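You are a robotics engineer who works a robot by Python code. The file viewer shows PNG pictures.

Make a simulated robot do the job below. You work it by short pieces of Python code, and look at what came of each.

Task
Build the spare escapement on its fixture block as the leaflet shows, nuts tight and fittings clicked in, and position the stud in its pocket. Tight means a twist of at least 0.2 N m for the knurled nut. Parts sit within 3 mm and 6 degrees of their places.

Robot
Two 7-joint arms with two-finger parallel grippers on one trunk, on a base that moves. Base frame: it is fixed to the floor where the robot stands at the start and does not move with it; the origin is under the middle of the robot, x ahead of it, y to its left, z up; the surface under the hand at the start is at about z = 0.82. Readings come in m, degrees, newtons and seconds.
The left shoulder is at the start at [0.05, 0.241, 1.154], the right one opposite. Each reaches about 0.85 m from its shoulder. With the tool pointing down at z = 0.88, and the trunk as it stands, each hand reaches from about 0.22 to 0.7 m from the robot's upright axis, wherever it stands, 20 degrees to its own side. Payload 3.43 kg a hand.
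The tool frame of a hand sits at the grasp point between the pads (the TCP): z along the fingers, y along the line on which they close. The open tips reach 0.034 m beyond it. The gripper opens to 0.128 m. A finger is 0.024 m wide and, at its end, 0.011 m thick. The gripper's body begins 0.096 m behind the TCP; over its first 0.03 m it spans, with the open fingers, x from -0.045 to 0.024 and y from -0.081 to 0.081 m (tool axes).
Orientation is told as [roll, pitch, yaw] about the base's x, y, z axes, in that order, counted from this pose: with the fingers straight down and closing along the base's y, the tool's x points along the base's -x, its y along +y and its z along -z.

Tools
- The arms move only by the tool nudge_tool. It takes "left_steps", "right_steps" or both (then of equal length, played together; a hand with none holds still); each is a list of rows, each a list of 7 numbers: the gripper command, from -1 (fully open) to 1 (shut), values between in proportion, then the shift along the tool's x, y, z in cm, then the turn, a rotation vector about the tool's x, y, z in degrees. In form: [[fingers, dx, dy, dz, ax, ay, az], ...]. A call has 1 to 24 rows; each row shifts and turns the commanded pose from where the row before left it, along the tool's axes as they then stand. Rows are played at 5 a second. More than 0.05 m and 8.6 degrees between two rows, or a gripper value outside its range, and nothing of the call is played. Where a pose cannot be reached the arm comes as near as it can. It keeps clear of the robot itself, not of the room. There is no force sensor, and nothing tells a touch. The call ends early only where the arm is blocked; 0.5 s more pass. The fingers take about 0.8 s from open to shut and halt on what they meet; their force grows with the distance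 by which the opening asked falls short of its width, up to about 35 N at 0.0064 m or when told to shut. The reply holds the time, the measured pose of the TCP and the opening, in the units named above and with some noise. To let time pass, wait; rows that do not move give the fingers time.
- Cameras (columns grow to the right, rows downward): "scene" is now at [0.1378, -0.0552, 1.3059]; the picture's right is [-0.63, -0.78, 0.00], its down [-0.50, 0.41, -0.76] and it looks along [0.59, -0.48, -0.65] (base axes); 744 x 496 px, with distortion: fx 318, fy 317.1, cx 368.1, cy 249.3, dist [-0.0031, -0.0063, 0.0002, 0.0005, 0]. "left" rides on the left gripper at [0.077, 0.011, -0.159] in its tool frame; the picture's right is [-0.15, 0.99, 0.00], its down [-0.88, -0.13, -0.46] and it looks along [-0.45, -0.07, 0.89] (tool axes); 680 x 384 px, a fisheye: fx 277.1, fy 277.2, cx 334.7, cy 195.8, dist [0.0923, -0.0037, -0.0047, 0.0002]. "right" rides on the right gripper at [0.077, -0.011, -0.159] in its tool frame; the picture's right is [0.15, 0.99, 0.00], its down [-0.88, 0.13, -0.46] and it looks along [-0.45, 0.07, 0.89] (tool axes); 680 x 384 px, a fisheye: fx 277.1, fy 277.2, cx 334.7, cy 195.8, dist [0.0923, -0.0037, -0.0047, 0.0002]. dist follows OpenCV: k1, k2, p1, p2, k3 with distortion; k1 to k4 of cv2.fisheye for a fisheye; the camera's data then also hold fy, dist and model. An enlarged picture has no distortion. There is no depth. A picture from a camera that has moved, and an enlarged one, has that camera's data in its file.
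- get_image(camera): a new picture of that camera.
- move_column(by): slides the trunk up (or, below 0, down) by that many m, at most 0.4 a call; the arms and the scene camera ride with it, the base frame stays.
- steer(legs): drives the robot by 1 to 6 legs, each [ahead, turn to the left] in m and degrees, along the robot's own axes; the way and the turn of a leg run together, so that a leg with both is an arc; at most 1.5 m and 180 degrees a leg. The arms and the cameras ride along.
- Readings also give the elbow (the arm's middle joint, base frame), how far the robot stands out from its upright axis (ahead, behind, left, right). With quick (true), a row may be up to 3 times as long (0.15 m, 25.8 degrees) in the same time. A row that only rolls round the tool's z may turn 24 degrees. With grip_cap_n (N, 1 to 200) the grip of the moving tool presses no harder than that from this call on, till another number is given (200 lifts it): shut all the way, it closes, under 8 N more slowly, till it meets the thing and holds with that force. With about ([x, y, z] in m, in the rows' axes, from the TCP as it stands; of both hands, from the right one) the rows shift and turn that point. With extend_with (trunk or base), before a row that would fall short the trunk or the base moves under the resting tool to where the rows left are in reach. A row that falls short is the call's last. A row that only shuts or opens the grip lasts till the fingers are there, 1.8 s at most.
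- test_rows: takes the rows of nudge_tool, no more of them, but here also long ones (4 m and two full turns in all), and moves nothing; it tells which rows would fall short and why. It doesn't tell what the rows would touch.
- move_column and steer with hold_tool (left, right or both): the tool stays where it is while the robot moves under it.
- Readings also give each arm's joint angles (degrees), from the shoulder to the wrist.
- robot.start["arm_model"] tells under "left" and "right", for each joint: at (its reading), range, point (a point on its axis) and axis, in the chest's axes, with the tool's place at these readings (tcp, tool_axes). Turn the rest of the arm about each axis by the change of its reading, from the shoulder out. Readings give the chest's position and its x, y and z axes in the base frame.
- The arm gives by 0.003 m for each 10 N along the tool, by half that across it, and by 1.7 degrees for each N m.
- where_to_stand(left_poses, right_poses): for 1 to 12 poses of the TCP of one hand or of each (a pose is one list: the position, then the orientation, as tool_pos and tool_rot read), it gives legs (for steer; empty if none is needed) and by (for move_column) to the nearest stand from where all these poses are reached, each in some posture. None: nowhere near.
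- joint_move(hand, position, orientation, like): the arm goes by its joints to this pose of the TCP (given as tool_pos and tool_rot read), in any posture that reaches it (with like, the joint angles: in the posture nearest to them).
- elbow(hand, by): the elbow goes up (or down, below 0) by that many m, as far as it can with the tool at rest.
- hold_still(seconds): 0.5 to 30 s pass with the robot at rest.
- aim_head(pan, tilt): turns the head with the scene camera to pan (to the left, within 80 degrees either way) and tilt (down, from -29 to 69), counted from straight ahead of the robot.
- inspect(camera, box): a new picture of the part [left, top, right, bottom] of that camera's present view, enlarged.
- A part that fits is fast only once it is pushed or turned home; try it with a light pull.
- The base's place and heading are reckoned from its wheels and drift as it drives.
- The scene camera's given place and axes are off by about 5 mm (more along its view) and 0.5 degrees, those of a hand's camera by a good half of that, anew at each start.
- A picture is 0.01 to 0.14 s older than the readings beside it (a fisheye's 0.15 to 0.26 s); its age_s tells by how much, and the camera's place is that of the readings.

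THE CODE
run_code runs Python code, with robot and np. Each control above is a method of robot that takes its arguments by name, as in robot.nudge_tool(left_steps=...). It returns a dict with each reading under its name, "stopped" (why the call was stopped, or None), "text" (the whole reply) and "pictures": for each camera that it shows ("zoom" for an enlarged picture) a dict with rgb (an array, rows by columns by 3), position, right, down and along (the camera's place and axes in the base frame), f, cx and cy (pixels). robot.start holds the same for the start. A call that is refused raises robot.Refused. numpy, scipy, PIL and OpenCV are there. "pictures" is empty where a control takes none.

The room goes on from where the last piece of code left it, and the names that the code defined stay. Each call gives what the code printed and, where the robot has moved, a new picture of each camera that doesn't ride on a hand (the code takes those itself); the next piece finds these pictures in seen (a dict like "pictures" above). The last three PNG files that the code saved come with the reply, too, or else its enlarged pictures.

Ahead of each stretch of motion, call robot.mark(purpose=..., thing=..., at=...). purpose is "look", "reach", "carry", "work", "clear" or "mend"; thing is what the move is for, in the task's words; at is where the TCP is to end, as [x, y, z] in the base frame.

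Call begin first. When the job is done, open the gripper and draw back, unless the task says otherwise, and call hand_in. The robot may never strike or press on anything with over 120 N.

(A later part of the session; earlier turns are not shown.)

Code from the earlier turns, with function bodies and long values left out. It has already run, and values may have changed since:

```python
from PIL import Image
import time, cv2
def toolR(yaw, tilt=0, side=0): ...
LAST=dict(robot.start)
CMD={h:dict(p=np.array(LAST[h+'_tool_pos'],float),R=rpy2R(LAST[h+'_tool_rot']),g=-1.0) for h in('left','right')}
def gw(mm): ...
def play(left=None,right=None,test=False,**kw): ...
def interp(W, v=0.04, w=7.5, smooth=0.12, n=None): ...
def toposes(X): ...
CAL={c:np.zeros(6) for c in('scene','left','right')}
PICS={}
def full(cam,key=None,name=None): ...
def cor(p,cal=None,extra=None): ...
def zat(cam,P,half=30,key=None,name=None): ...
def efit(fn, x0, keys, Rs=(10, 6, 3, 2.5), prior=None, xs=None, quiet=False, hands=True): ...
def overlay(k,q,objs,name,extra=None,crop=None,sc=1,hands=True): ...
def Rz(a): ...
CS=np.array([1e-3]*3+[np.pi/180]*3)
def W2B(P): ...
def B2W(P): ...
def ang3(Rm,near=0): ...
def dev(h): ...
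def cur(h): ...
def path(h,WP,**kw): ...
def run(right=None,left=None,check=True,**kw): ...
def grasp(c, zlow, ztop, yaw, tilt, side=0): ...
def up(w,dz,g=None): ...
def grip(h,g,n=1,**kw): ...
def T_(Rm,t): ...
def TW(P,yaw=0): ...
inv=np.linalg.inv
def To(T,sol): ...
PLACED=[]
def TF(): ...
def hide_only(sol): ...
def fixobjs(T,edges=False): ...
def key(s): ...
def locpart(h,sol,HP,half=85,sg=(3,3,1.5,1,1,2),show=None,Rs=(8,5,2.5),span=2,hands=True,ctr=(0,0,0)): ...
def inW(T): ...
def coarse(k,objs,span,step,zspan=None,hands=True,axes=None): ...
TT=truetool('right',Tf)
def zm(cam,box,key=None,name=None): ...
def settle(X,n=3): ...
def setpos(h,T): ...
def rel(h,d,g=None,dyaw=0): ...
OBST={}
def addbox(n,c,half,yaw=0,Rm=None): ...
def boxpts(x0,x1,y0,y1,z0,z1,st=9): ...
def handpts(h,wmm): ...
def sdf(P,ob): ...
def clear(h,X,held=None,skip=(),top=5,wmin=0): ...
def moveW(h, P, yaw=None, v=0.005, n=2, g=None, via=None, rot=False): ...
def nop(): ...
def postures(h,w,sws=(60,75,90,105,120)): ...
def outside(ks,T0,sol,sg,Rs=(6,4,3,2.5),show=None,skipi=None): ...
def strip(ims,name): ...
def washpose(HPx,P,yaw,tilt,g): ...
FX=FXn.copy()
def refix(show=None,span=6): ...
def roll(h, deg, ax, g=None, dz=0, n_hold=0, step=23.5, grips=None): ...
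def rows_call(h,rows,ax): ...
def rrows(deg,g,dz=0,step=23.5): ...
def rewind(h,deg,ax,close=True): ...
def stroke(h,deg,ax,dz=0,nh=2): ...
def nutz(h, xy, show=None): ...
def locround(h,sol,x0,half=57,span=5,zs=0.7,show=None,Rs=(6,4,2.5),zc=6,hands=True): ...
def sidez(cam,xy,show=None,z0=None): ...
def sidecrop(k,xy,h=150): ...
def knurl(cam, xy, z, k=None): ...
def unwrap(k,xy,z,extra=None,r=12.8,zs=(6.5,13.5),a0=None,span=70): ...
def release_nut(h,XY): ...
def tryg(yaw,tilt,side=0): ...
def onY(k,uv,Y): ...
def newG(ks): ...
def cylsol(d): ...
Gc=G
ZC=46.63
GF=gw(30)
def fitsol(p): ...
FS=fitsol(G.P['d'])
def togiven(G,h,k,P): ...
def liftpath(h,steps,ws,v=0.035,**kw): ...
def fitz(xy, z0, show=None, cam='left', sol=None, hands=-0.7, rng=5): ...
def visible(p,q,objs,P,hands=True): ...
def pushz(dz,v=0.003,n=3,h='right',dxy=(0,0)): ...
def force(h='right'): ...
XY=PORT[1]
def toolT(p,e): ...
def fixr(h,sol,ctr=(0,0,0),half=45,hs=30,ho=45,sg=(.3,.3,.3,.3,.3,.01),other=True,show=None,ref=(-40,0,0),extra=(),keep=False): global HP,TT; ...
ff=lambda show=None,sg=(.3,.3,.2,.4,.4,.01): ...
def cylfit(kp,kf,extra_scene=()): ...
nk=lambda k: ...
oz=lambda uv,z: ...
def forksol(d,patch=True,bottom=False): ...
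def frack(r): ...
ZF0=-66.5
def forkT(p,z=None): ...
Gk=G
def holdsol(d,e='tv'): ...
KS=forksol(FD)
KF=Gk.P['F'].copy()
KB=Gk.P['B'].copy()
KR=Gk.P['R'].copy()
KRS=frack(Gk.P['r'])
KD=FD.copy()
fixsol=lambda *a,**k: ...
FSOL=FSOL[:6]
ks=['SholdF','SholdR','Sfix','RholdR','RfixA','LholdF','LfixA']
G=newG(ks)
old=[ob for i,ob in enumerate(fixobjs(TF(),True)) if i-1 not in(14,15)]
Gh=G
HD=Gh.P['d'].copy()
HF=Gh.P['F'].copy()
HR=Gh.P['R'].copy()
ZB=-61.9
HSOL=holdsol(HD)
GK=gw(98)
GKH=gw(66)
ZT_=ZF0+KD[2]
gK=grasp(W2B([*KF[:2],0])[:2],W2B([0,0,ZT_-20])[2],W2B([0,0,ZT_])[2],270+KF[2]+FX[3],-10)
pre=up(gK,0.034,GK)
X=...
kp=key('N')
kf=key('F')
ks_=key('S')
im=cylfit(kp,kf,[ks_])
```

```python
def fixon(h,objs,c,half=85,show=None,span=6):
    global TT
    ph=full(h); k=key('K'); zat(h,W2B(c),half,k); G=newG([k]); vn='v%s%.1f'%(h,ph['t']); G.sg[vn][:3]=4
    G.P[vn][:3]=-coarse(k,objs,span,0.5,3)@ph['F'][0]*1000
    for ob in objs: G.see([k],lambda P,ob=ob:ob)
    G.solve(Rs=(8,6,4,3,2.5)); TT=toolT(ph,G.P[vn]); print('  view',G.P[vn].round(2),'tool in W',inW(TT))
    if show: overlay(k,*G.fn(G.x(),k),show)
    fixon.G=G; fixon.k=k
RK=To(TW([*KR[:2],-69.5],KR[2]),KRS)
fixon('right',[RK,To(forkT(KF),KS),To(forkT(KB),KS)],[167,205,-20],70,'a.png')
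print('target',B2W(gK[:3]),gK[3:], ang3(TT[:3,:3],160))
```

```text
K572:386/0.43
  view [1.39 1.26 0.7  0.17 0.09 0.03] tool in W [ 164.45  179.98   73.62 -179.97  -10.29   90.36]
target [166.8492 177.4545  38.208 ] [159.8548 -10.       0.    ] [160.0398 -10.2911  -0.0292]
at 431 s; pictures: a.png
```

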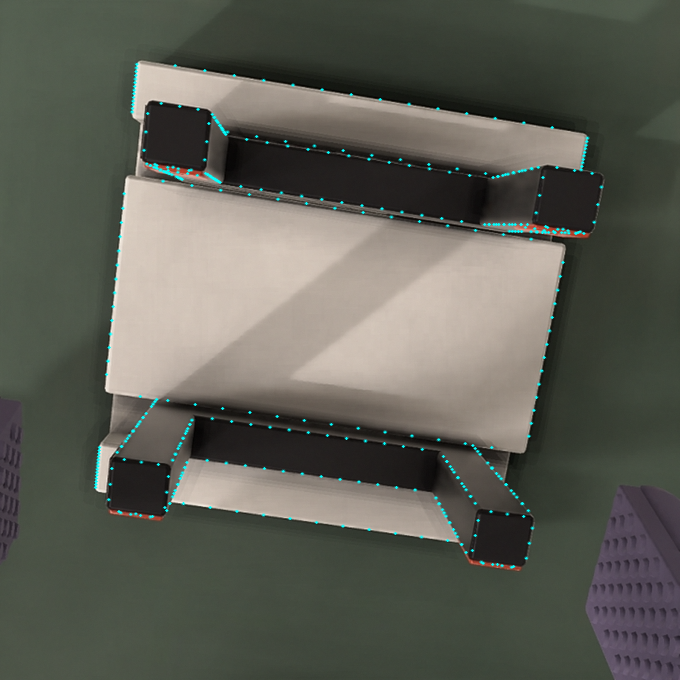

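```python
def goto(h,w,v=0.012,n=3,g=None):
    setpos(h,TT); c=cur(h); w=np.r_[w[:3],c[3:6],c[6] if g is None else g]; mid=w.copy(); mid[2]=w[2]+0.6*(c[2]-w[2])
    run(**{h:settle(path(h,[mid,w],v=v,smooth=0.12),n)})
goto('right',gK)
fixon('right',[RK,To(forkT(KF),KS),To(forkT(KB),KS)],[167,200,-15],80,None,span=4)
HP=inv(TT)@forkT(KF); v_=(HP@np.r_[0,0,(KD[2]-10)/1000,1])[:3]*1000; print('prong centre in tool',v_.round(2))
if abs(v_[1])<2 and abs(v_[0])<4:
    grip('right',GKH,n=2); print('w',LAST['right_grip_width'])
    fixon('right',[RK,To(forkT(KF),hide_only(KS)),To(forkT(KB),KS)],[167,200,-15],80,None,span=3)
    HP=inv(TT)@forkT(KF); HP[1,3]=0.0002
    HP,kp=locpart('right',KS,HP,half=80,sg=(1,1,.3,.3,.3,.5),span=1.5,ctr=(0,0,55),hands=0.4,show='a.png'); print(np.round(HP,4))
```

```text
true minus cmd W [-2.4   2.53  1.41] [0.29 0.03 0.19]
K573:402/0.50
  view [0.03 1.02 1.25 0.18 0.04 0.09] tool in W [ 168.03  176.     36.8  -179.97  -10.28   90.34]
prong centre in tool [ 0.72 -1.15 24.69]
w 0.0771
K574:243/0.38
  view [ 0.24  0.86  1.19  0.15 -0.02  0.03] tool in W [ 168.    176.17   36.91 -179.91  -10.28   90.38]
  P575: 138/150 edges, median |e| 0.45 px, inl 0.91
  part moved in hand by [ 0.04 -0.04 -0.17 -0.29 -0.    0.06]
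[[-0.0025  0.9835  0.1809 -0.0134]
 [ 1.      0.0028 -0.0016  0.0002]
 [-0.0021  0.1809 -0.9835  0.1028]
 [ 0.      0.      0.      1.    ]]
at 434 s; pictures: scene, a.png
```

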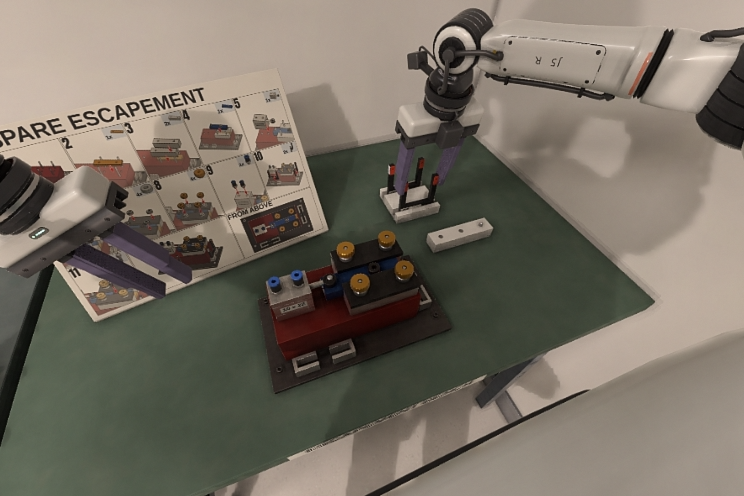

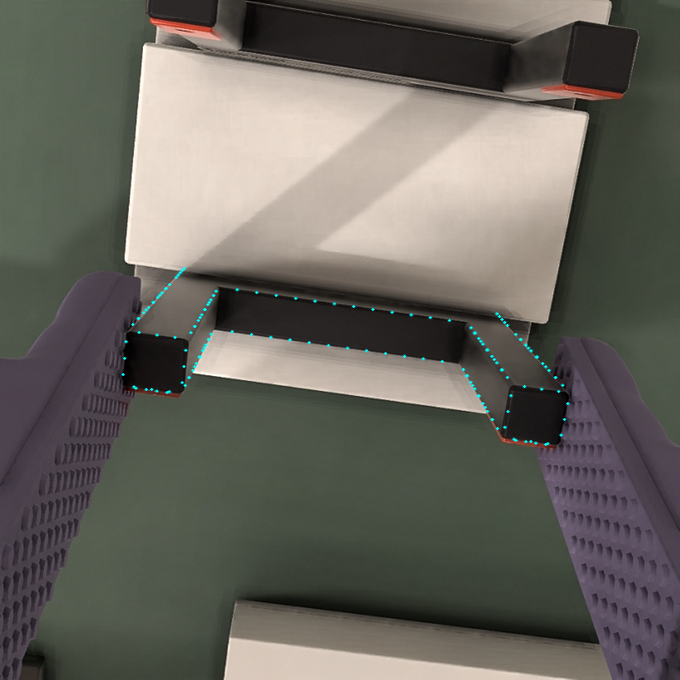

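```python
del OBST['forkF']; setpos('right',TT); c=cur('right'); yw,tl=c[3]-0.15,c[4]; print(c[3:6])
XY=(HF[0],HF[1]); xy=np.array(XY)
ws=[rel('right',[0,0,45])]+[washpose(HP,P,yw,tl,GKH) for P in([135,138,32],[70,68,78],[-55,-56,78],[-100,-76,48],[XY[0],XY[1]-1.5,-28])]
X=settle(liftpath('right',[6,22],ws),3)
heldK=(HP,boxpts(-39,39,-5.5,5,-1,90))
clear('right',X[2:],held=heldK,skip=['forkrack','table'],top=8,wmin=77)
ok=play(right=toposes(X),test=True); postures('right',X[-1],sws=(90,105,120))
if ok:
    robot.mark(purpose='carry',thing='fork sensor',at=washpose(HP,[*XY,ZB],yw,tl,GKH)[:3].tolist())
    run(right=X); dev('right')
    zat('scene',W2B([*XY,0]),55,'t1','a.png'); zat('right',W2B([*XY,-10]),85,'t2','b.png'); zat('left',W2B([*XY,-5]),75,'t3','c.png')
```

```text
true minus cmd W [ 1.15 -1.29 -1.3 ] [0.28 0.09 0.22]
[159.8548 -10.       0.    ]
  clearance: plate2 12@16, holdF 13@16, nFL 15@12, block 15@16, nBL 19@9, nBR 19@8, nFR 19@10, wFL 20@16  rows 19
test: every row is in reach
   sw 90 [94, 21, -85, 126, -93, 96, 106] elbow [190. -50. 289.]
   sw 105 [108, 21, -97, 126, -86, 82, 106] elbow [189. -62. 356.]
   sw 120 [122, 18, -109, 126, -80, 69, 104] elbow [175. -86. 419.]
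right dev W mm [-0.9  -2.28  0.15] deg [-0.08  0.25 -0.1 ] | reading-cam [ 1.28 -0.08  0.34] w 77.1 q [113, 20, -101, 126, -84, 77, 106] elbow W [188. -69. 380.] chest 1.157 t 438.2
at 438 s; pictures: scene, a.png, b.png, c.png
```

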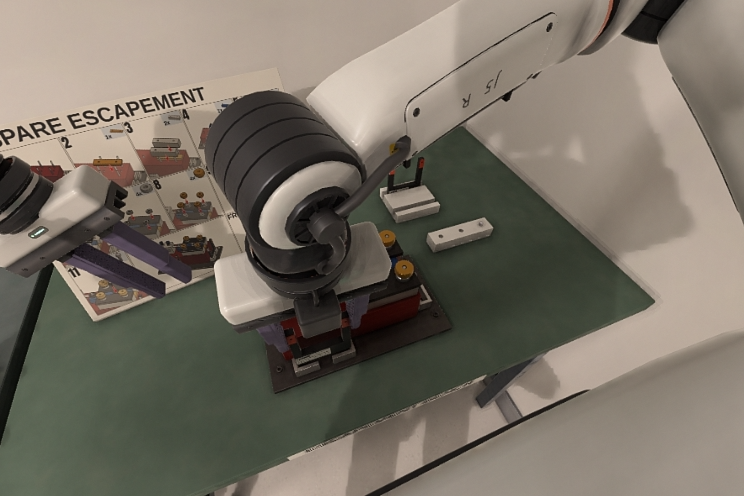

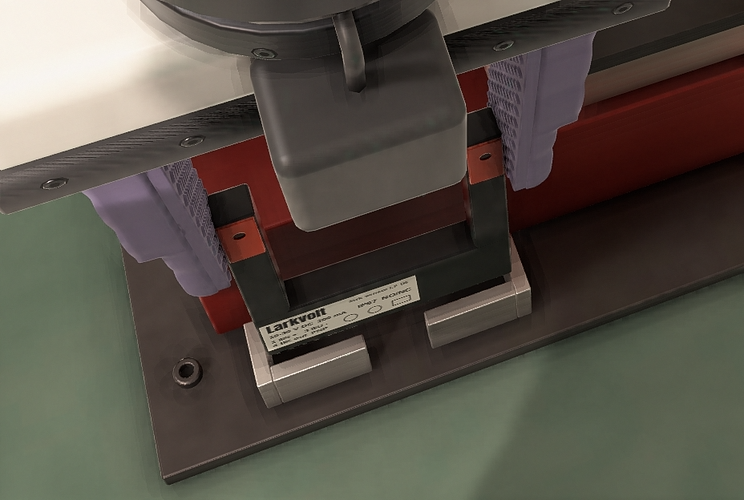

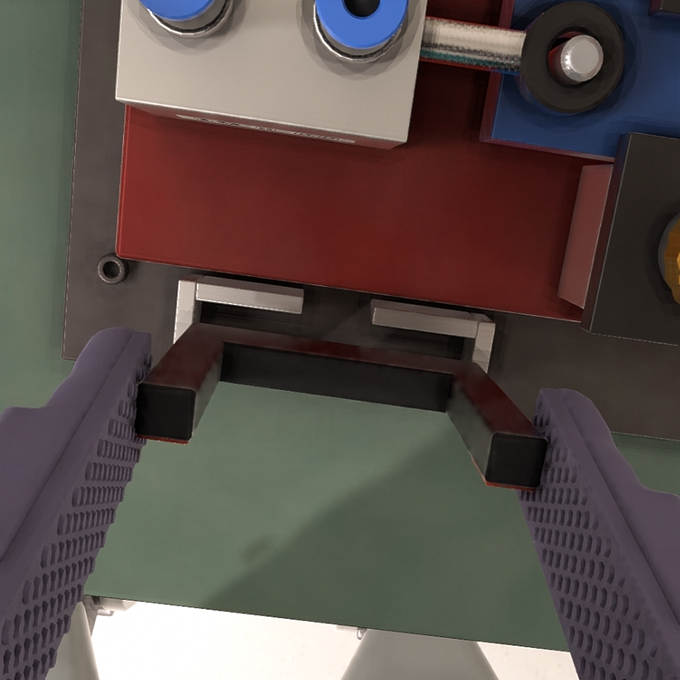

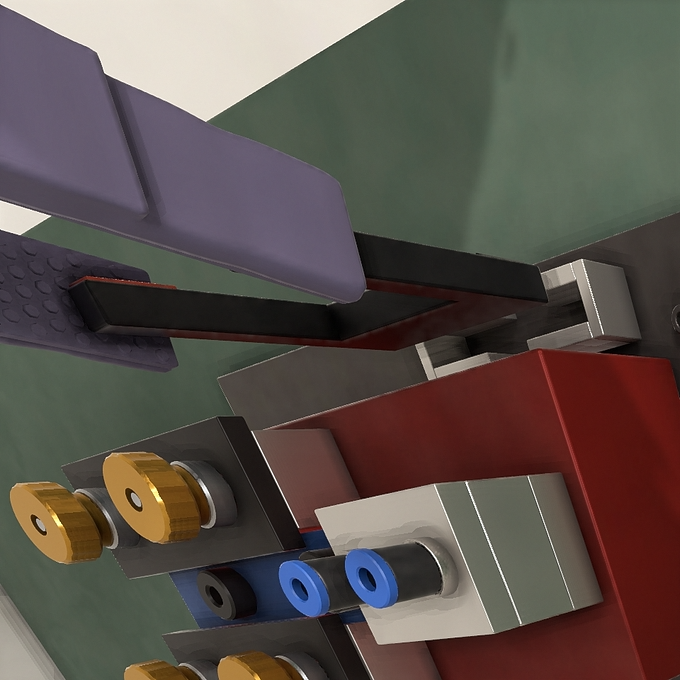

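```python
fk=lambda show=None,sg=(.4,.4,.4,.5,.4,.4),other=True,ref=(-90,-20,0): fixr('right',KS,ctr=(0,0,30),half=80,hs=48,ho=65,sg=sg,show=show,ref=ref,other=other)
s=fk('a.png')
def forksol2(d,b): return [ (x[:5]+(b,)+x[6:7]+('bv',) if (x[0]=='box' and x[5]==0) else x) for x in forksol(d)]
G=fixr.G; ks=fixr.ks; Tp=TT@HP
for b0 in (-2,0,2):
    x=efit(lambda x,k:(G.fn(G.x(),k)[0],[To(Tp,forksol2(KD,x[0]))]),[b0],[ks[2],ks[4]],Rs=(5,3,2.5),xs=1.,quiet=True); print(b0,x)
strip([overlay(k,G.fn(G.x(),k)[0],[To(Tp,forksol2(KD,x[0]))]+fixobjs(TF(),True),None) for k in (ks[2],ks[4])],'b.png')
```

```text
in-hand [-0.11  0.06 -0.    0.08  0.31 -0.14] view sd [0.15 0.14 0.09] | part in W [-101.82  -73.85  -28.9    -0.33    0.54   -0.56]
-2 [-1.0515]
0 [1.2589]
2 [1.2588]
at 438 s; pictures: a.png, b.png
```

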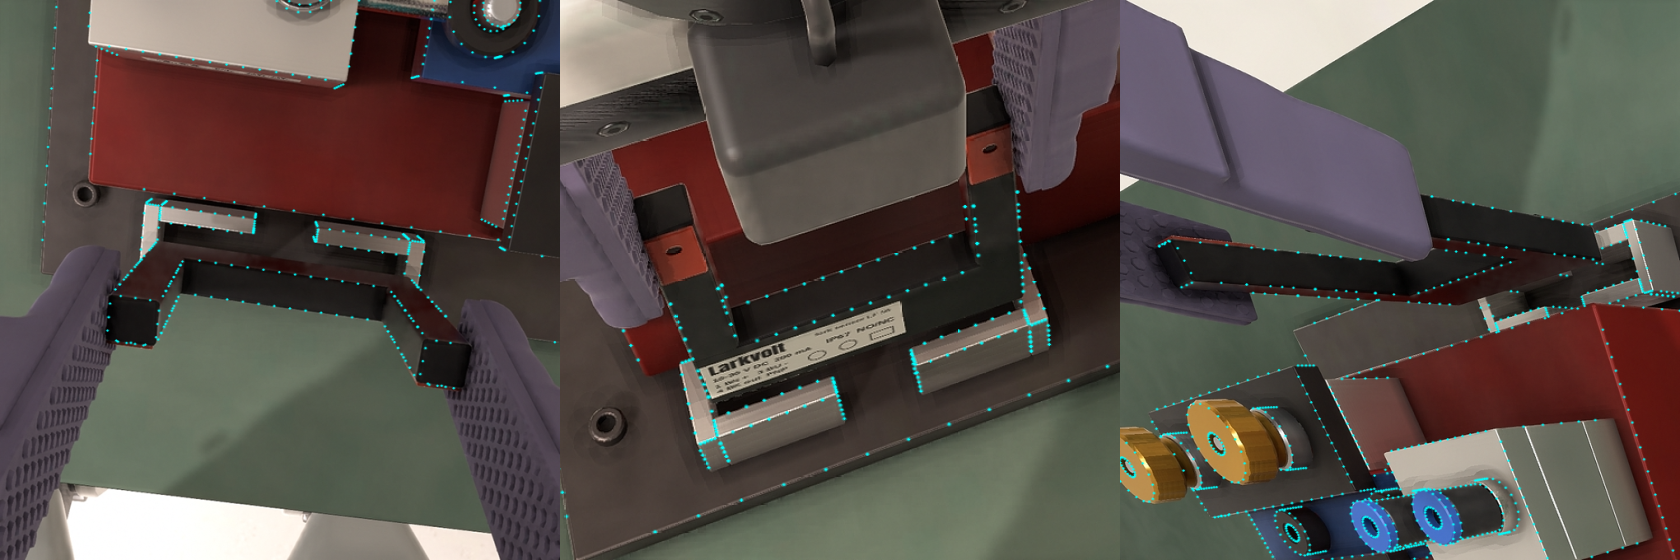

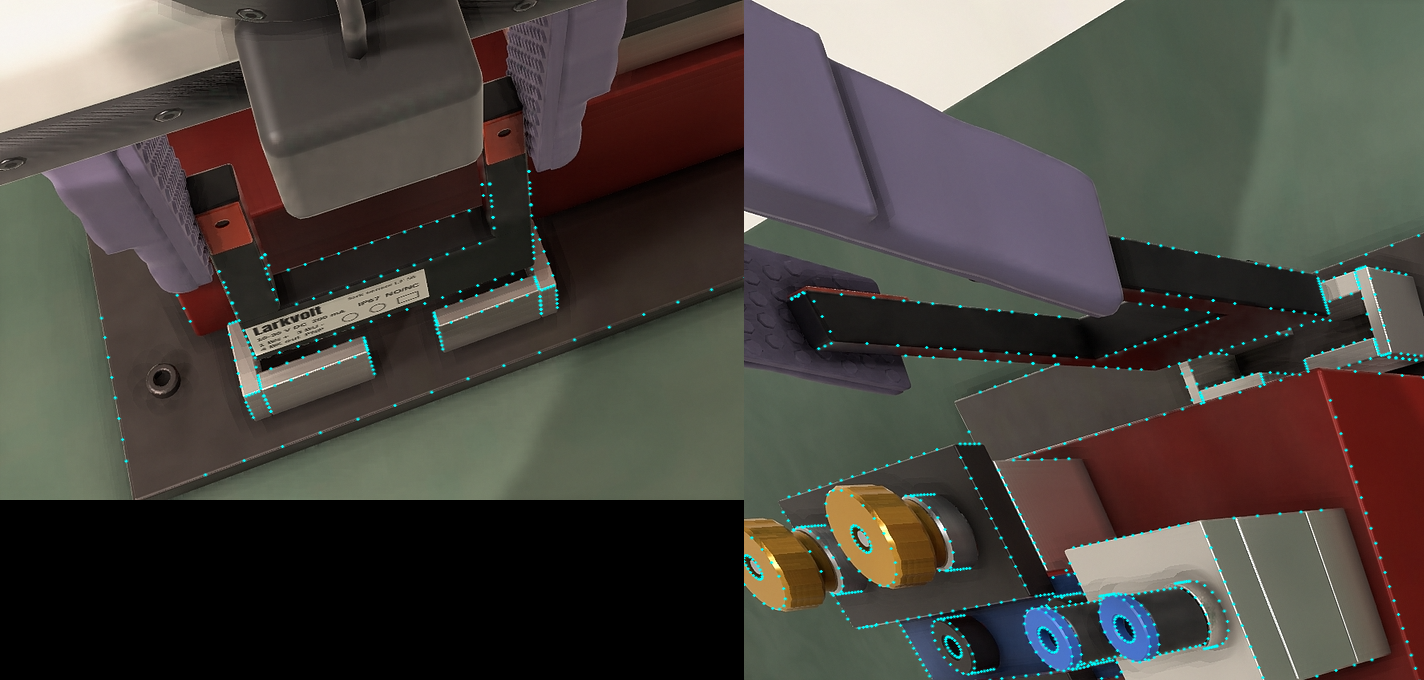

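```python
KB0=-1.05; ZE=ZB+HD[4]-KB0; ZS=ZB-KB0; print(ZE,ZS)
moveW('right',[*xy,ZE+2.3],HF[2],v=0.005,n=3); s=fk()
def closeups(P_list,cams,name,half=22):
    G=fixr.G; ims=[]
    for cam,P in zip(cams,P_list):
        k=key('Z'); zat(cam,W2B(P),half if cam=='scene' else 32,k); q=cor(k,extra=G.P['v%s%.1f'%(cam,PICS[k]['t'])]*CS)
        ims.append(overlay(k,q,[To(TT@HP,forksol2(KD,KB0))]+fixobjs(TF(),True),None))
    strip(ims,name)
closeups([[XY[0]-25,XY[1],-40],[XY[0]-30,XY[1],-40]],['scene','left'],'a.png')
```

```text
-40.42112588030341 -60.85
  true minus cmd W [ 1.17 -2.2  -0.9 ] [ 0.01  0.32 -0.28]
  in-hand [-0.12  0.02 -0.09  0.01  0.09  0.04] view sd [0.13 0.12 0.08] | part in W [-101.92  -69.98  -37.64   -0.35    0.61   -0.03]
at 440 s; pictures: scene, a.png
```

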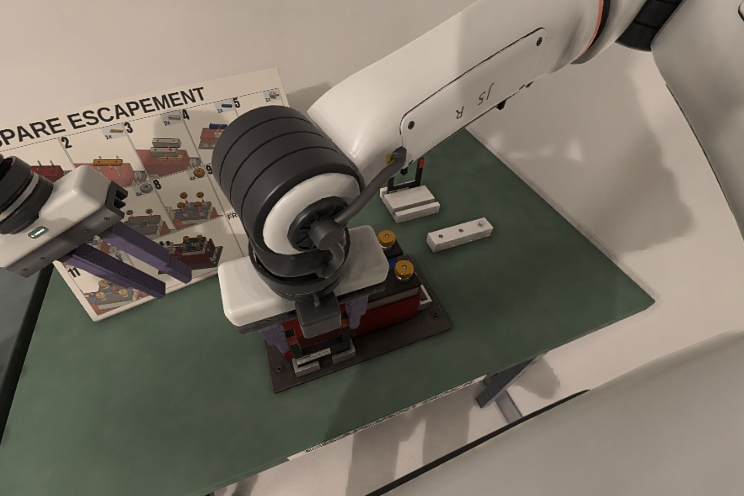

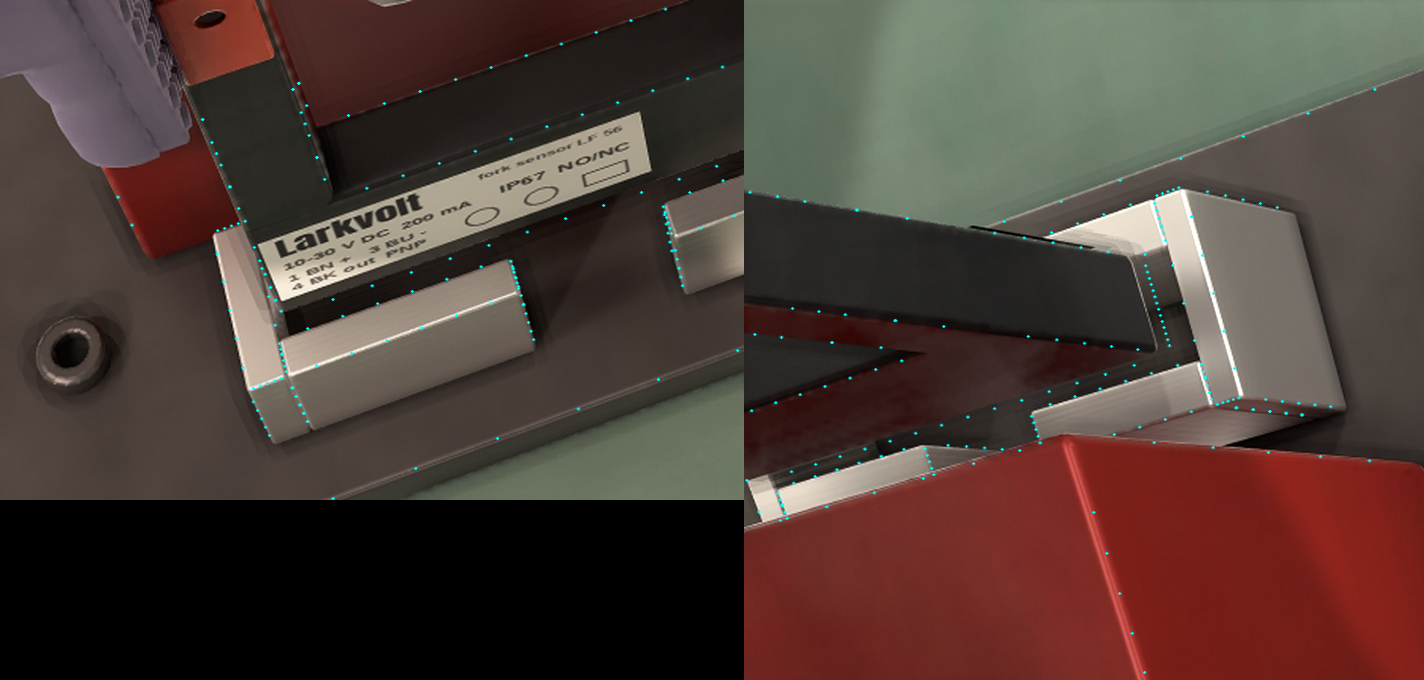

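```python
KB0=1.2; ZE=ZB+HD[4]-KB0; ZS=ZB-KB0
t_=xy+0.2*(s[:2]-xy)
moveW('right',[*t_,ZE-5],None,v=0.003,n=3,via=[[*t_,ZE+2]]); s=fk()
closeups([[XY[0]-25,XY[1],-40],[XY[0]-30,XY[1],-40]],['scene','left'],'a.png')
```

```text
true minus cmd W [0.46 0.3  0.58] [-0.03  0.3  -0.46]
  in-hand [-0.05 -0.    0.06 -0.02  0.03  0.01] view sd [0.13 0.12 0.08] | part in W [-102.68  -69.39  -42.22   -0.01    0.43    0.46]
at 441 s; pictures: scene, a.png
```

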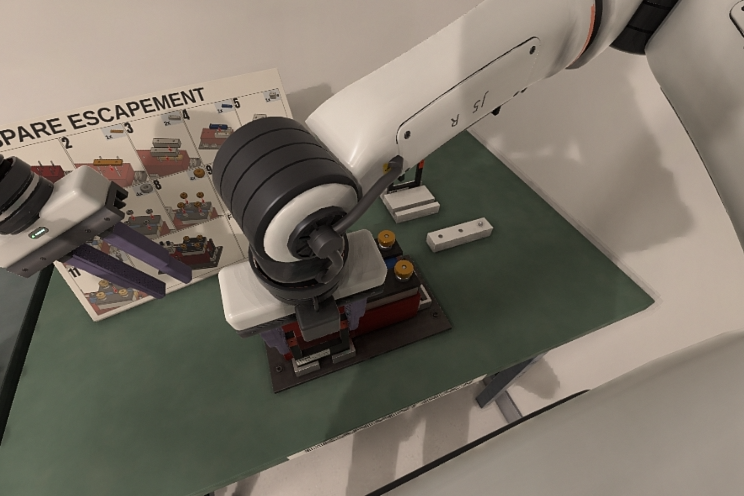

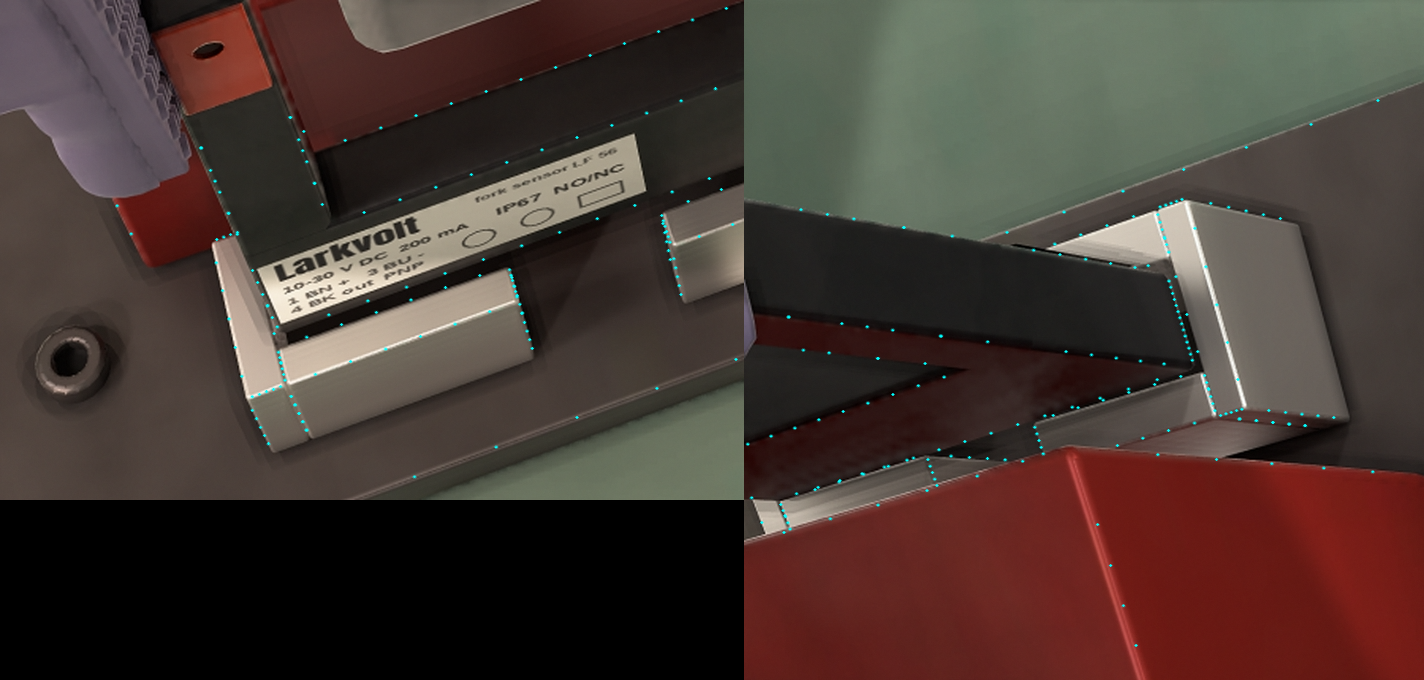

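```python
force()
robot.mark(purpose='mend',thing='fork sensor',at=washpose(HP,[*XY,ZS],yw,tl,GKH)[:3].tolist())
w1=rel('right',[0,0,5.0]); w2=rel('right',[0.3,-0.8,5.0])
run(right=settle(np.array([w1,w2]),3),check=False); s=fk(); force(); nop()
```

```text
true-cmd [-0.72  0.15  5.36] push 17.9 N w 77.1
  in-hand [-0.05 -0.04 -0.04 -0.02  0.05 -0.  ] view sd [0.13 0.12 0.08] | part in W [-102.15  -69.77  -42.08   -0.27    0.71    0.52]
  true-cmd [-0.03  1.06  0.56] push 1.9 N w 77.1
at 442 s; pictures: scene, n.png
```

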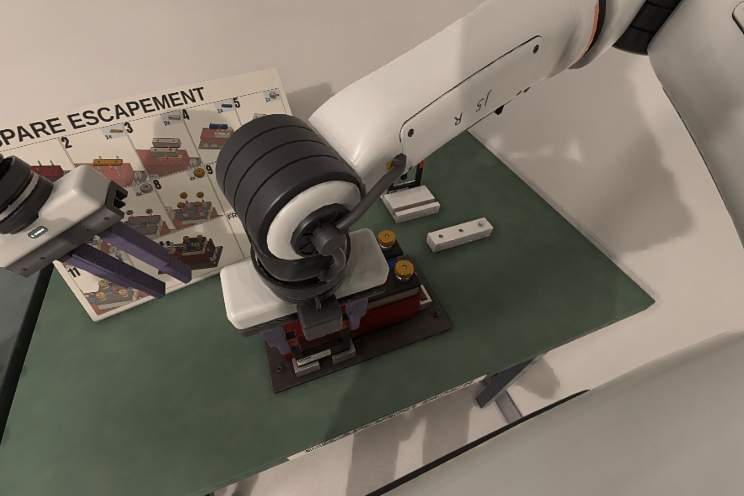

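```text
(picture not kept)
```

```python
w1=rel('right',[-0.1,-0.6,0]); w2=rel('right',[-0.1,-0.65,-1.0]); w3=rel('right',[-0.1,-0.65,-2.5])
run(right=settle(np.array([w1,w2,w3]),3),check=False); s=fk(); force(); nop()
```

```text
in-hand [-0.06  0.08  0.1   0.06  0.03 -0.02] view sd [0.13 0.11 0.08] | part in W [-102.19  -70.45  -44.67   -0.28    0.67    0.42]
  true-cmd [-0.05  1.06  0.38] push 1.3 N w 77.1
at 444 s; pictures: scene, n.png
```

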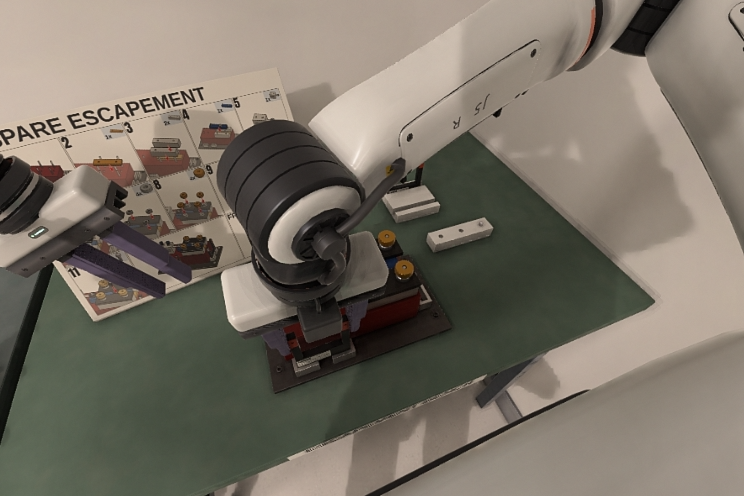

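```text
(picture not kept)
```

```python
robot.mark(purpose='carry',thing='fork sensor',at=washpose(HP,[*XY,ZS],yw,tl,GKH)[:3].tolist())
moveW('right',[xy[0],xy[1]-0.15,ZS-2.5],None,v=0.006,n=3,via=[[xy[0],xy[1]-0.15,ZS+3]]); s=fk(); force()
closeups([[XY[0]-15,XY[1],-45],[XY[0]-30,XY[1],-40]],['scene','left'],'a.png',half=28)
```

```text
true minus cmd W [-0.05  1.06  0.38] [ 0.02  0.25 -0.  ]
  in-hand [ 0.04 -0.02  0.   -0.04 -0.03  0.03] view sd [0.12 0.11 0.07] | part in W [-102.14  -70.39  -62.15   -0.09    0.52    0.45]
  true-cmd [-0.05 -0.42  3.43] push 11.4 N w 77.1
at 445 s; pictures: scene, a.png
```

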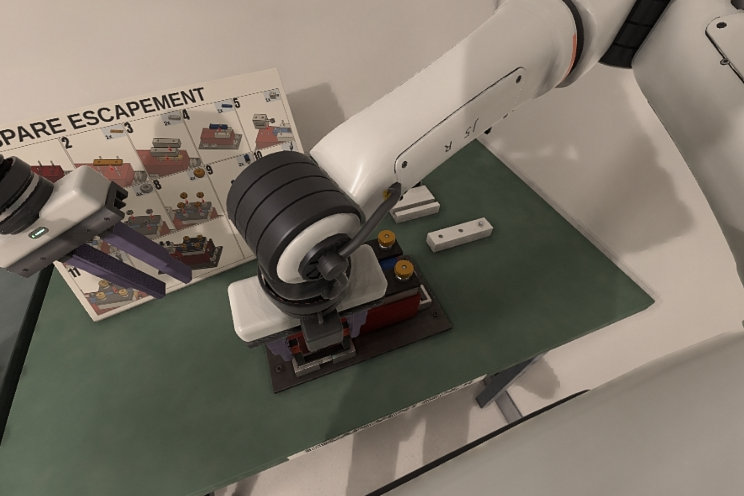

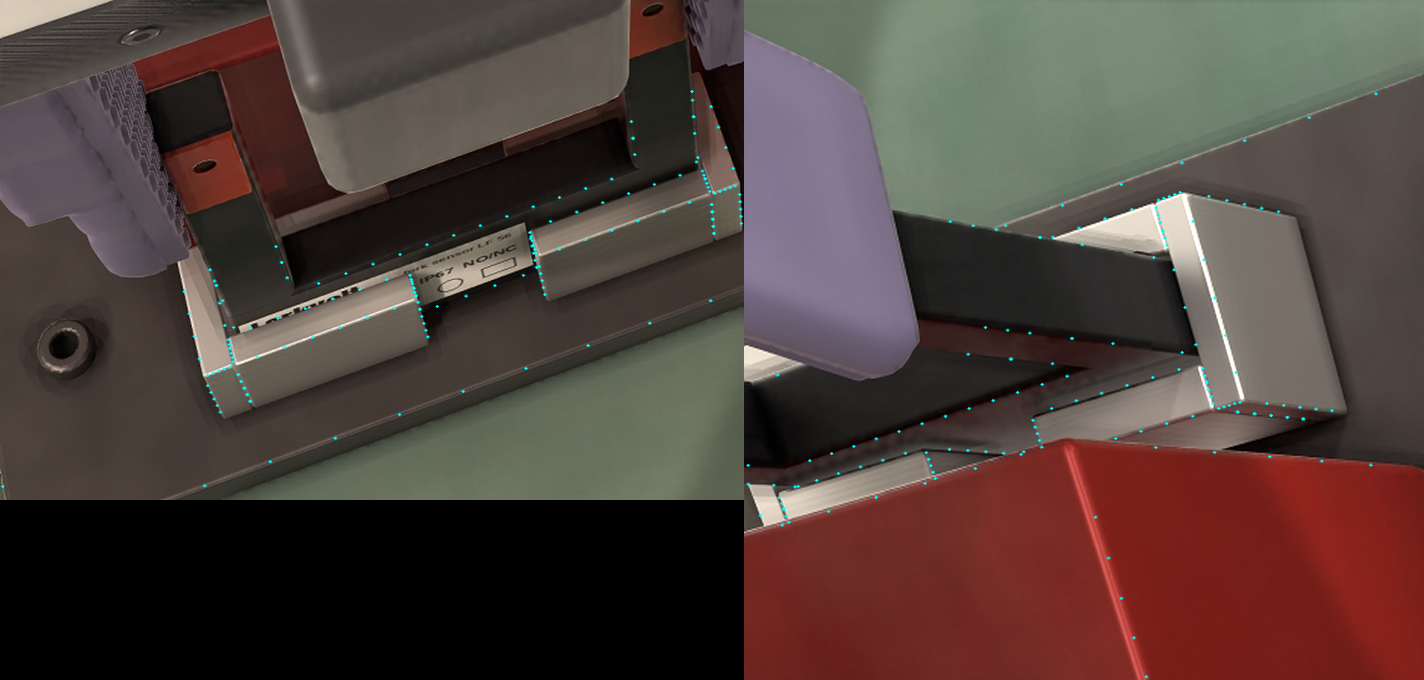

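```python
ZS=-62.5; ZE=-42.55
gK=grasp(W2B([*KB[:2],0])[:2],W2B([0,0,ZT_-21])[2],W2B([0,0,ZT_])[2],270+KB[2]+FX[3],-20)
HPt=inv(T_(toolR(*gK[3:6]),gK[:3]))@forkT(KB)
wR=washpose(HPt,[*HR[:2],ZS],gK[3]+90,-20,GKH); c_=dict(CMD['right']); 
P=B2W(handpts('right',77)@toolR(*wR[3:6]).T/1000+wR[:3]); print({n:round(sdf(P,OBST[n]).min(),1) for n in('plate1','plate2','rail1','rail2','nBR','nFR','block')}); postures('right',wR,sws=(90,110))
addbox('forkFP',[*HF[:2],-18],[38.8,5,45])
pre=up(gK,0.036,GK)
c=cur('right'); L=[rel('right',[0,0,3.0]),rel('right',[0,0,3.0],g=gw(92)),rel('right',[0,0,3.0],g=gw(92)),rel('right',[0,0,12],g=gw(92))]
ws=[rel('right',[0,-2,50],g=gw(92)),np.r_[W2B([-60,-50,122]),c[3],-12,0,GK],np.r_[W2B([100,140,118]),c[3],-18,0,GK],pre]
X=settle(np.vstack([L,interp([L[-1]]+ws,v=0.035)]),3)
clear('right',X[3:],top=6,wmin=90); play(right=toposes(X),test=True); nop()
```

```text
{'plate1': np.float64(11.5), 'plate2': np.float64(11.8), 'rail1': np.float64(7.5), 'rail2': np.float64(7.7), 'nBR': np.float64(23.2), 'nFR': np.float64(23.5), 'block': np.float64(14.1)}
Traceback (most recent call last):
  File "code14", line 11, in ik_swivel
    q=np.array([0,0,0,np.degrees(q4),0,0,0.]); _,_,pts=fk(hand,q)
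                                                       ~~^^^^^^^^
  File "code184", line 1, in <lambda>
    fk=lambda show=None,sg=(.4,.4,.4,.5,.4,.4),other=True,ref=(-90,-20,0): fixr('right',KS,ctr=(0,0,30),half=80,hs=48,ho=65,sg=sg,show=show,ref=ref,other=other)
                                                                           ~~~~^^^^^^^^^^^^^^^^^^^^^^^^^^^^^^^^^^^^^^^^^^^^^^^^^^^^^^^^^^^^^^^^^^^^^^^^^^^^^^^^^
  File "code168", line 12, in fixr
    G.add('p',np.zeros(6),np.array(sg)); H0=HP.copy(); st=[hide_only(sol)]
    ~~~~~^^^^^^^^^^^^^^^^^^^^^^^^^^^^^^
  File "code31", line 5, in add
    if sg is not None: s.sg[n]=np.broadcast_to(np.array(sg,float),s.P[n].shape).copy(); s.mu[n]=s.P[n].copy() if mu is None else np.broadcast_to(np.array(mu,float),s.P[n].shape).copy()
                               ~~~~~~~~~~~~~~~^^^^^^^^^^^^^^^^^^^^^^^^^^^^^^^^^
ValueError: operands could not be broadcast together with remapped shapes [original->remapped]: (7,)  and requested shape (6,)
at 445 s; pictures: 1823_zoom.png, 1825_zoom.png, 1826_zoom.png
```

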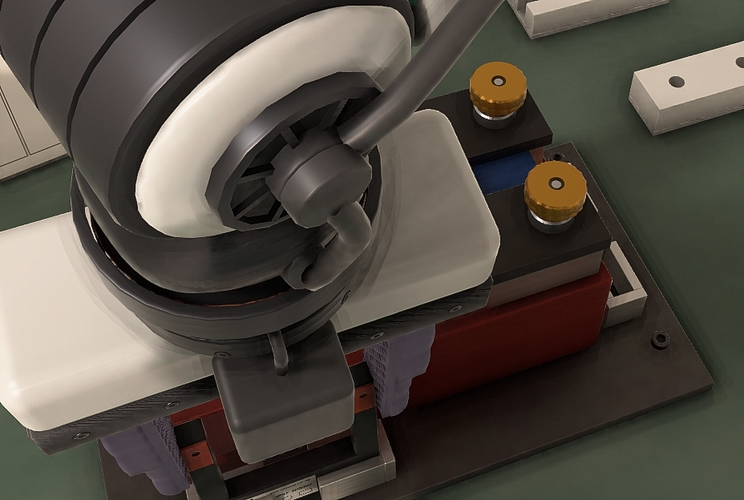

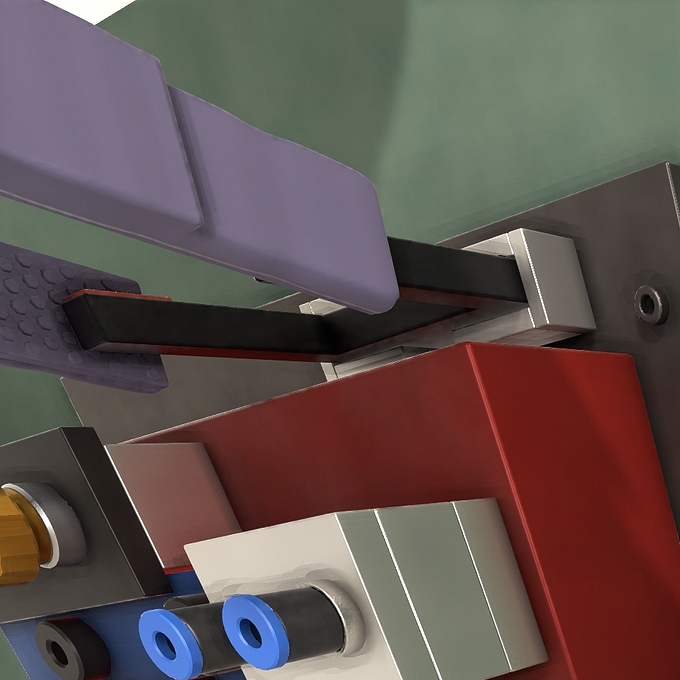

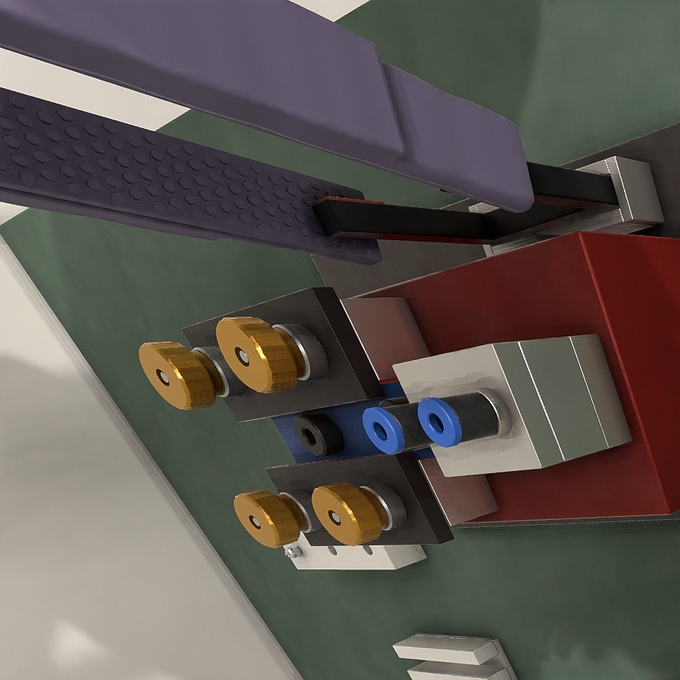

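```python
fkf=fk
import linecache,re
found=None
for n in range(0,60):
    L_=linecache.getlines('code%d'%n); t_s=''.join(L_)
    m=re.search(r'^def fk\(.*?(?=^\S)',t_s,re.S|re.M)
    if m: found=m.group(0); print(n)
print(found)
if found: exec(found); postures('right',wR,sws=(90,110))
addbox('forkFP',[*HF[:2],-18],[38.8,5,45])
pre=up(gK,0.036,GK)
c=cur('right'); L=[rel('right',[0,0,3.0]),rel('right',[0,0,3.0],g=gw(92)),rel('right',[0,0,12],g=gw(92))]
ws=[rel('right',[0,-2,56],g=gw(92)),np.r_[W2B([-70,-58,122]),c[3],-12,0,GK],np.r_[W2B([100,140,118]),c[3],-18,0,GK],pre]
X=settle(np.vstack([L,interp([L[-1]]+ws,v=0.035)]),3)
clear('right',X[2:],top=6,wmin=90); play(right=toposes(X),test=True); nop()
```

```text
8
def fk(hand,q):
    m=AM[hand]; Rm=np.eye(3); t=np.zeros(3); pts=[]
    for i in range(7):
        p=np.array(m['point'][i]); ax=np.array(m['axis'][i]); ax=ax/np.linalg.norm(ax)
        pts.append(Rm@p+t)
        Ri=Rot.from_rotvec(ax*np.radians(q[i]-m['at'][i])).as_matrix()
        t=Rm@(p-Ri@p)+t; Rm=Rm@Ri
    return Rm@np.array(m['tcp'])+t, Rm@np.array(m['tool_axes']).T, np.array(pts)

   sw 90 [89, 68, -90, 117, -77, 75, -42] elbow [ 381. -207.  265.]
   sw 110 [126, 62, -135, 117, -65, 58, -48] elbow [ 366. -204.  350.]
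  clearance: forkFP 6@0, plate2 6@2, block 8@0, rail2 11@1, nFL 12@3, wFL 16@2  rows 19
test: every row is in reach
at 445 s; pictures: scene, n.png
```

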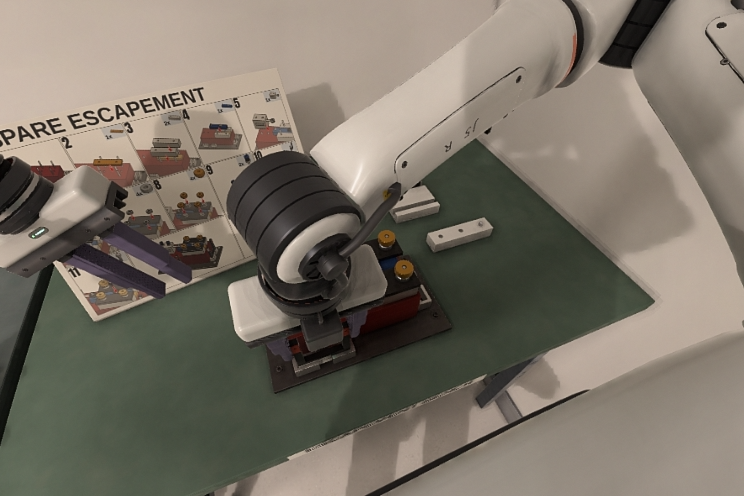

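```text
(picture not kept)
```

```python
L=[rel('right',[0,0,3.0]),rel('right',[0,0,3.0],g=gw(92)),rel('right',[0,-1,12],g=gw(92))]
ws=[rel('right',[0,-7,64],g=gw(92)),np.r_[W2B([-72,-62,126]),c[3],-12,0,GK],np.r_[W2B([100,140,120]),c[3],-18,0,GK],pre]
X=settle(np.vstack([L,interp([L[-1]]+ws,v=0.035)]),3)
clear('right',X[2:],top=6,wmin=90)
robot.mark(purpose='clear',thing='fork sensor',at=ws[0][:3].tolist())
run(right=X[:2],check=False); print('w',LAST['right_grip_width'])
robot.mark(purpose='reach',thing='fork sensor',at=gK[:3].tolist())
run(right=X[2:]); dev('right')
fixon('right',[RK,To(forkT(KB),KS)],[167,220,-20],70,'a.png')
full('scene'); full('left'); ks=[key('S'),key('S'),key('L'),key('L')]; zat('scene',W2B([*HF[:2],-15]),48,ks[0]); zat('scene',W2B([-40,0,0]),75,ks[1]); zat('left',W2B([*HF[:2],-15]),65,ks[2]); zat('left',W2B([-40,0,0]),85,ks[3])
TK1=outside(ks,TW([*HF[:2],ZS]),KS,[1,1,1,1,1,1],show='b.png')
```

```text
clearance: forkFP 6@0, plate2 8@2, block 8@0, rail2 11@0, nFL 16@2, forkB 18@17  rows 20
w 0.0922
right dev W mm [ 0.73 -0.22 -0.96] deg [-0.03  0.11 -0.04] | reading-cam [-0.4   1.17  1.16] w 98.1 q [103, 45, -106, 76, -90, 69, 33] elbow W [ 302. -113.  314.] chest 1.155 t 450.1
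K624:283/0.35
  view [ 0.54  0.11  0.51  0.13  0.03 -0.  ] tool in W [ 168.    234.03   72.23 -179.9   -20.1    90.12]
  in W [-101.77  -70.36  -62.22   -0.09    0.01    0.49] sd [0.13 0.08 0.09 0.06 0.1  0.05]
at 450 s; pictures: scene, a.png, b.png
```

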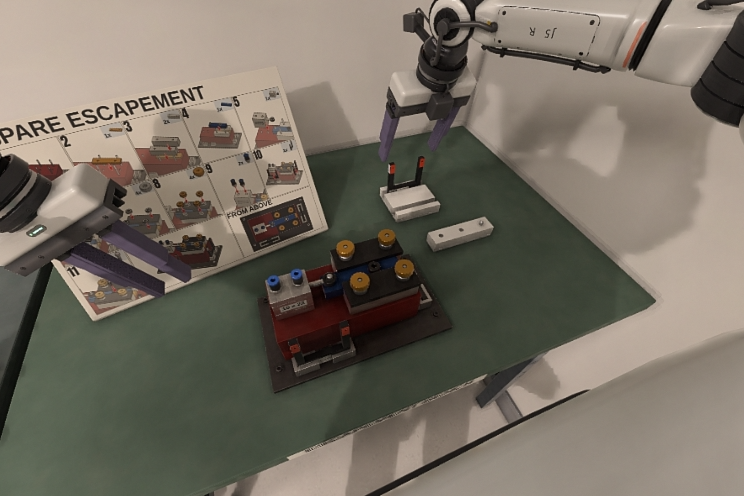

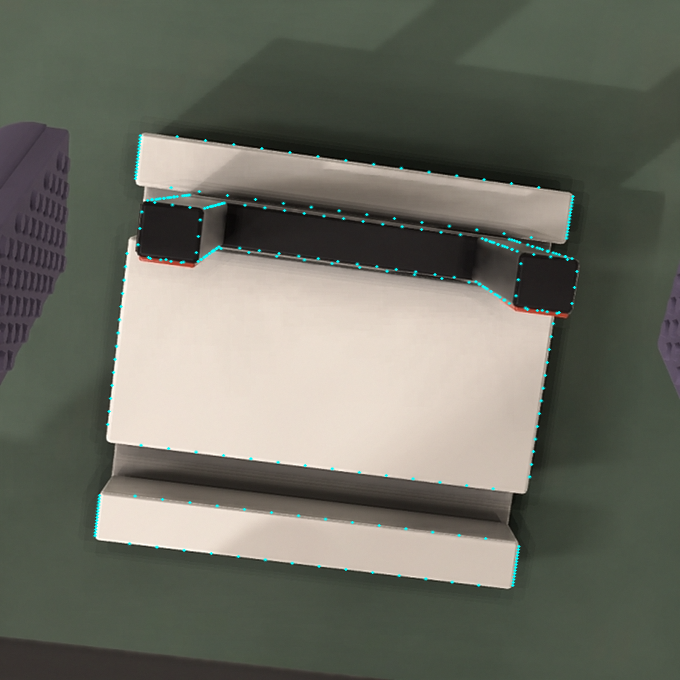

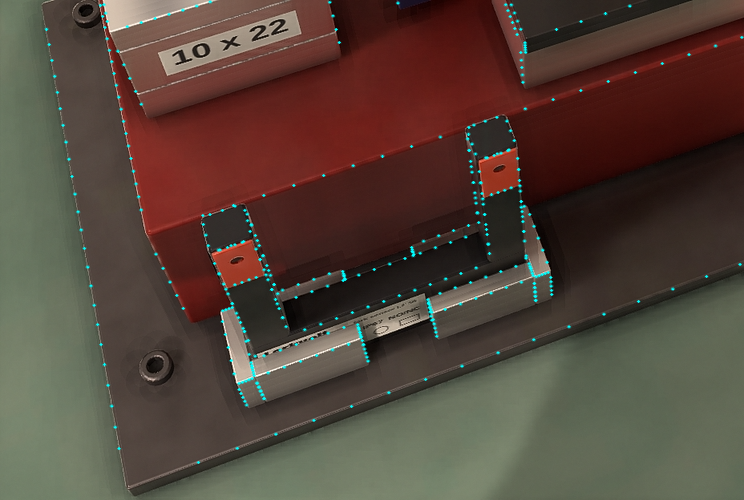

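```python
PLACED.append((inv(TF())@TK1,KS)); ZS=-62.25
goto('right',gK)
fixon('right',[RK,To(forkT(KB),KS)],[167,225,-15],80,None,span=4)
HP=inv(TT)@forkT(KB); v_=(HP@np.r_[0,0,(KD[2]-10)/1000,1])[:3]*1000; print('prong centre in tool',v_.round(2))
if abs(v_[1])<2 and abs(v_[0])<4:
    grip('right',GKH,n=2); print('w',LAST['right_grip_width'])
    fixon('right',[RK,To(forkT(KB),hide_only(KS))],[167,225,-15],80,None,span=3)
    HP=inv(TT)@forkT(KB); HP[1,3]=0.0002
    HP,kp=locpart('right',KS,HP,half=80,sg=(1,1,.3,.3,.3,.5),span=1.5,ctr=(0,0,55),hands=0.4,show='a.png'); print(np.round(HP,4))
```

```text
true minus cmd W [ 1.35  0.1  -1.47] [ 0.1   0.1  -0.03]
K629:293/0.33
  view [ 0.   -0.27  0.36  0.14  0.03 -0.  ] tool in W [164.07 233.85  38.02 179.94 -20.16  90.16]
prong centre in tool [-1.85  2.55 26.35]
at 452 s; pictures: scene, 1845_zoom.png
```

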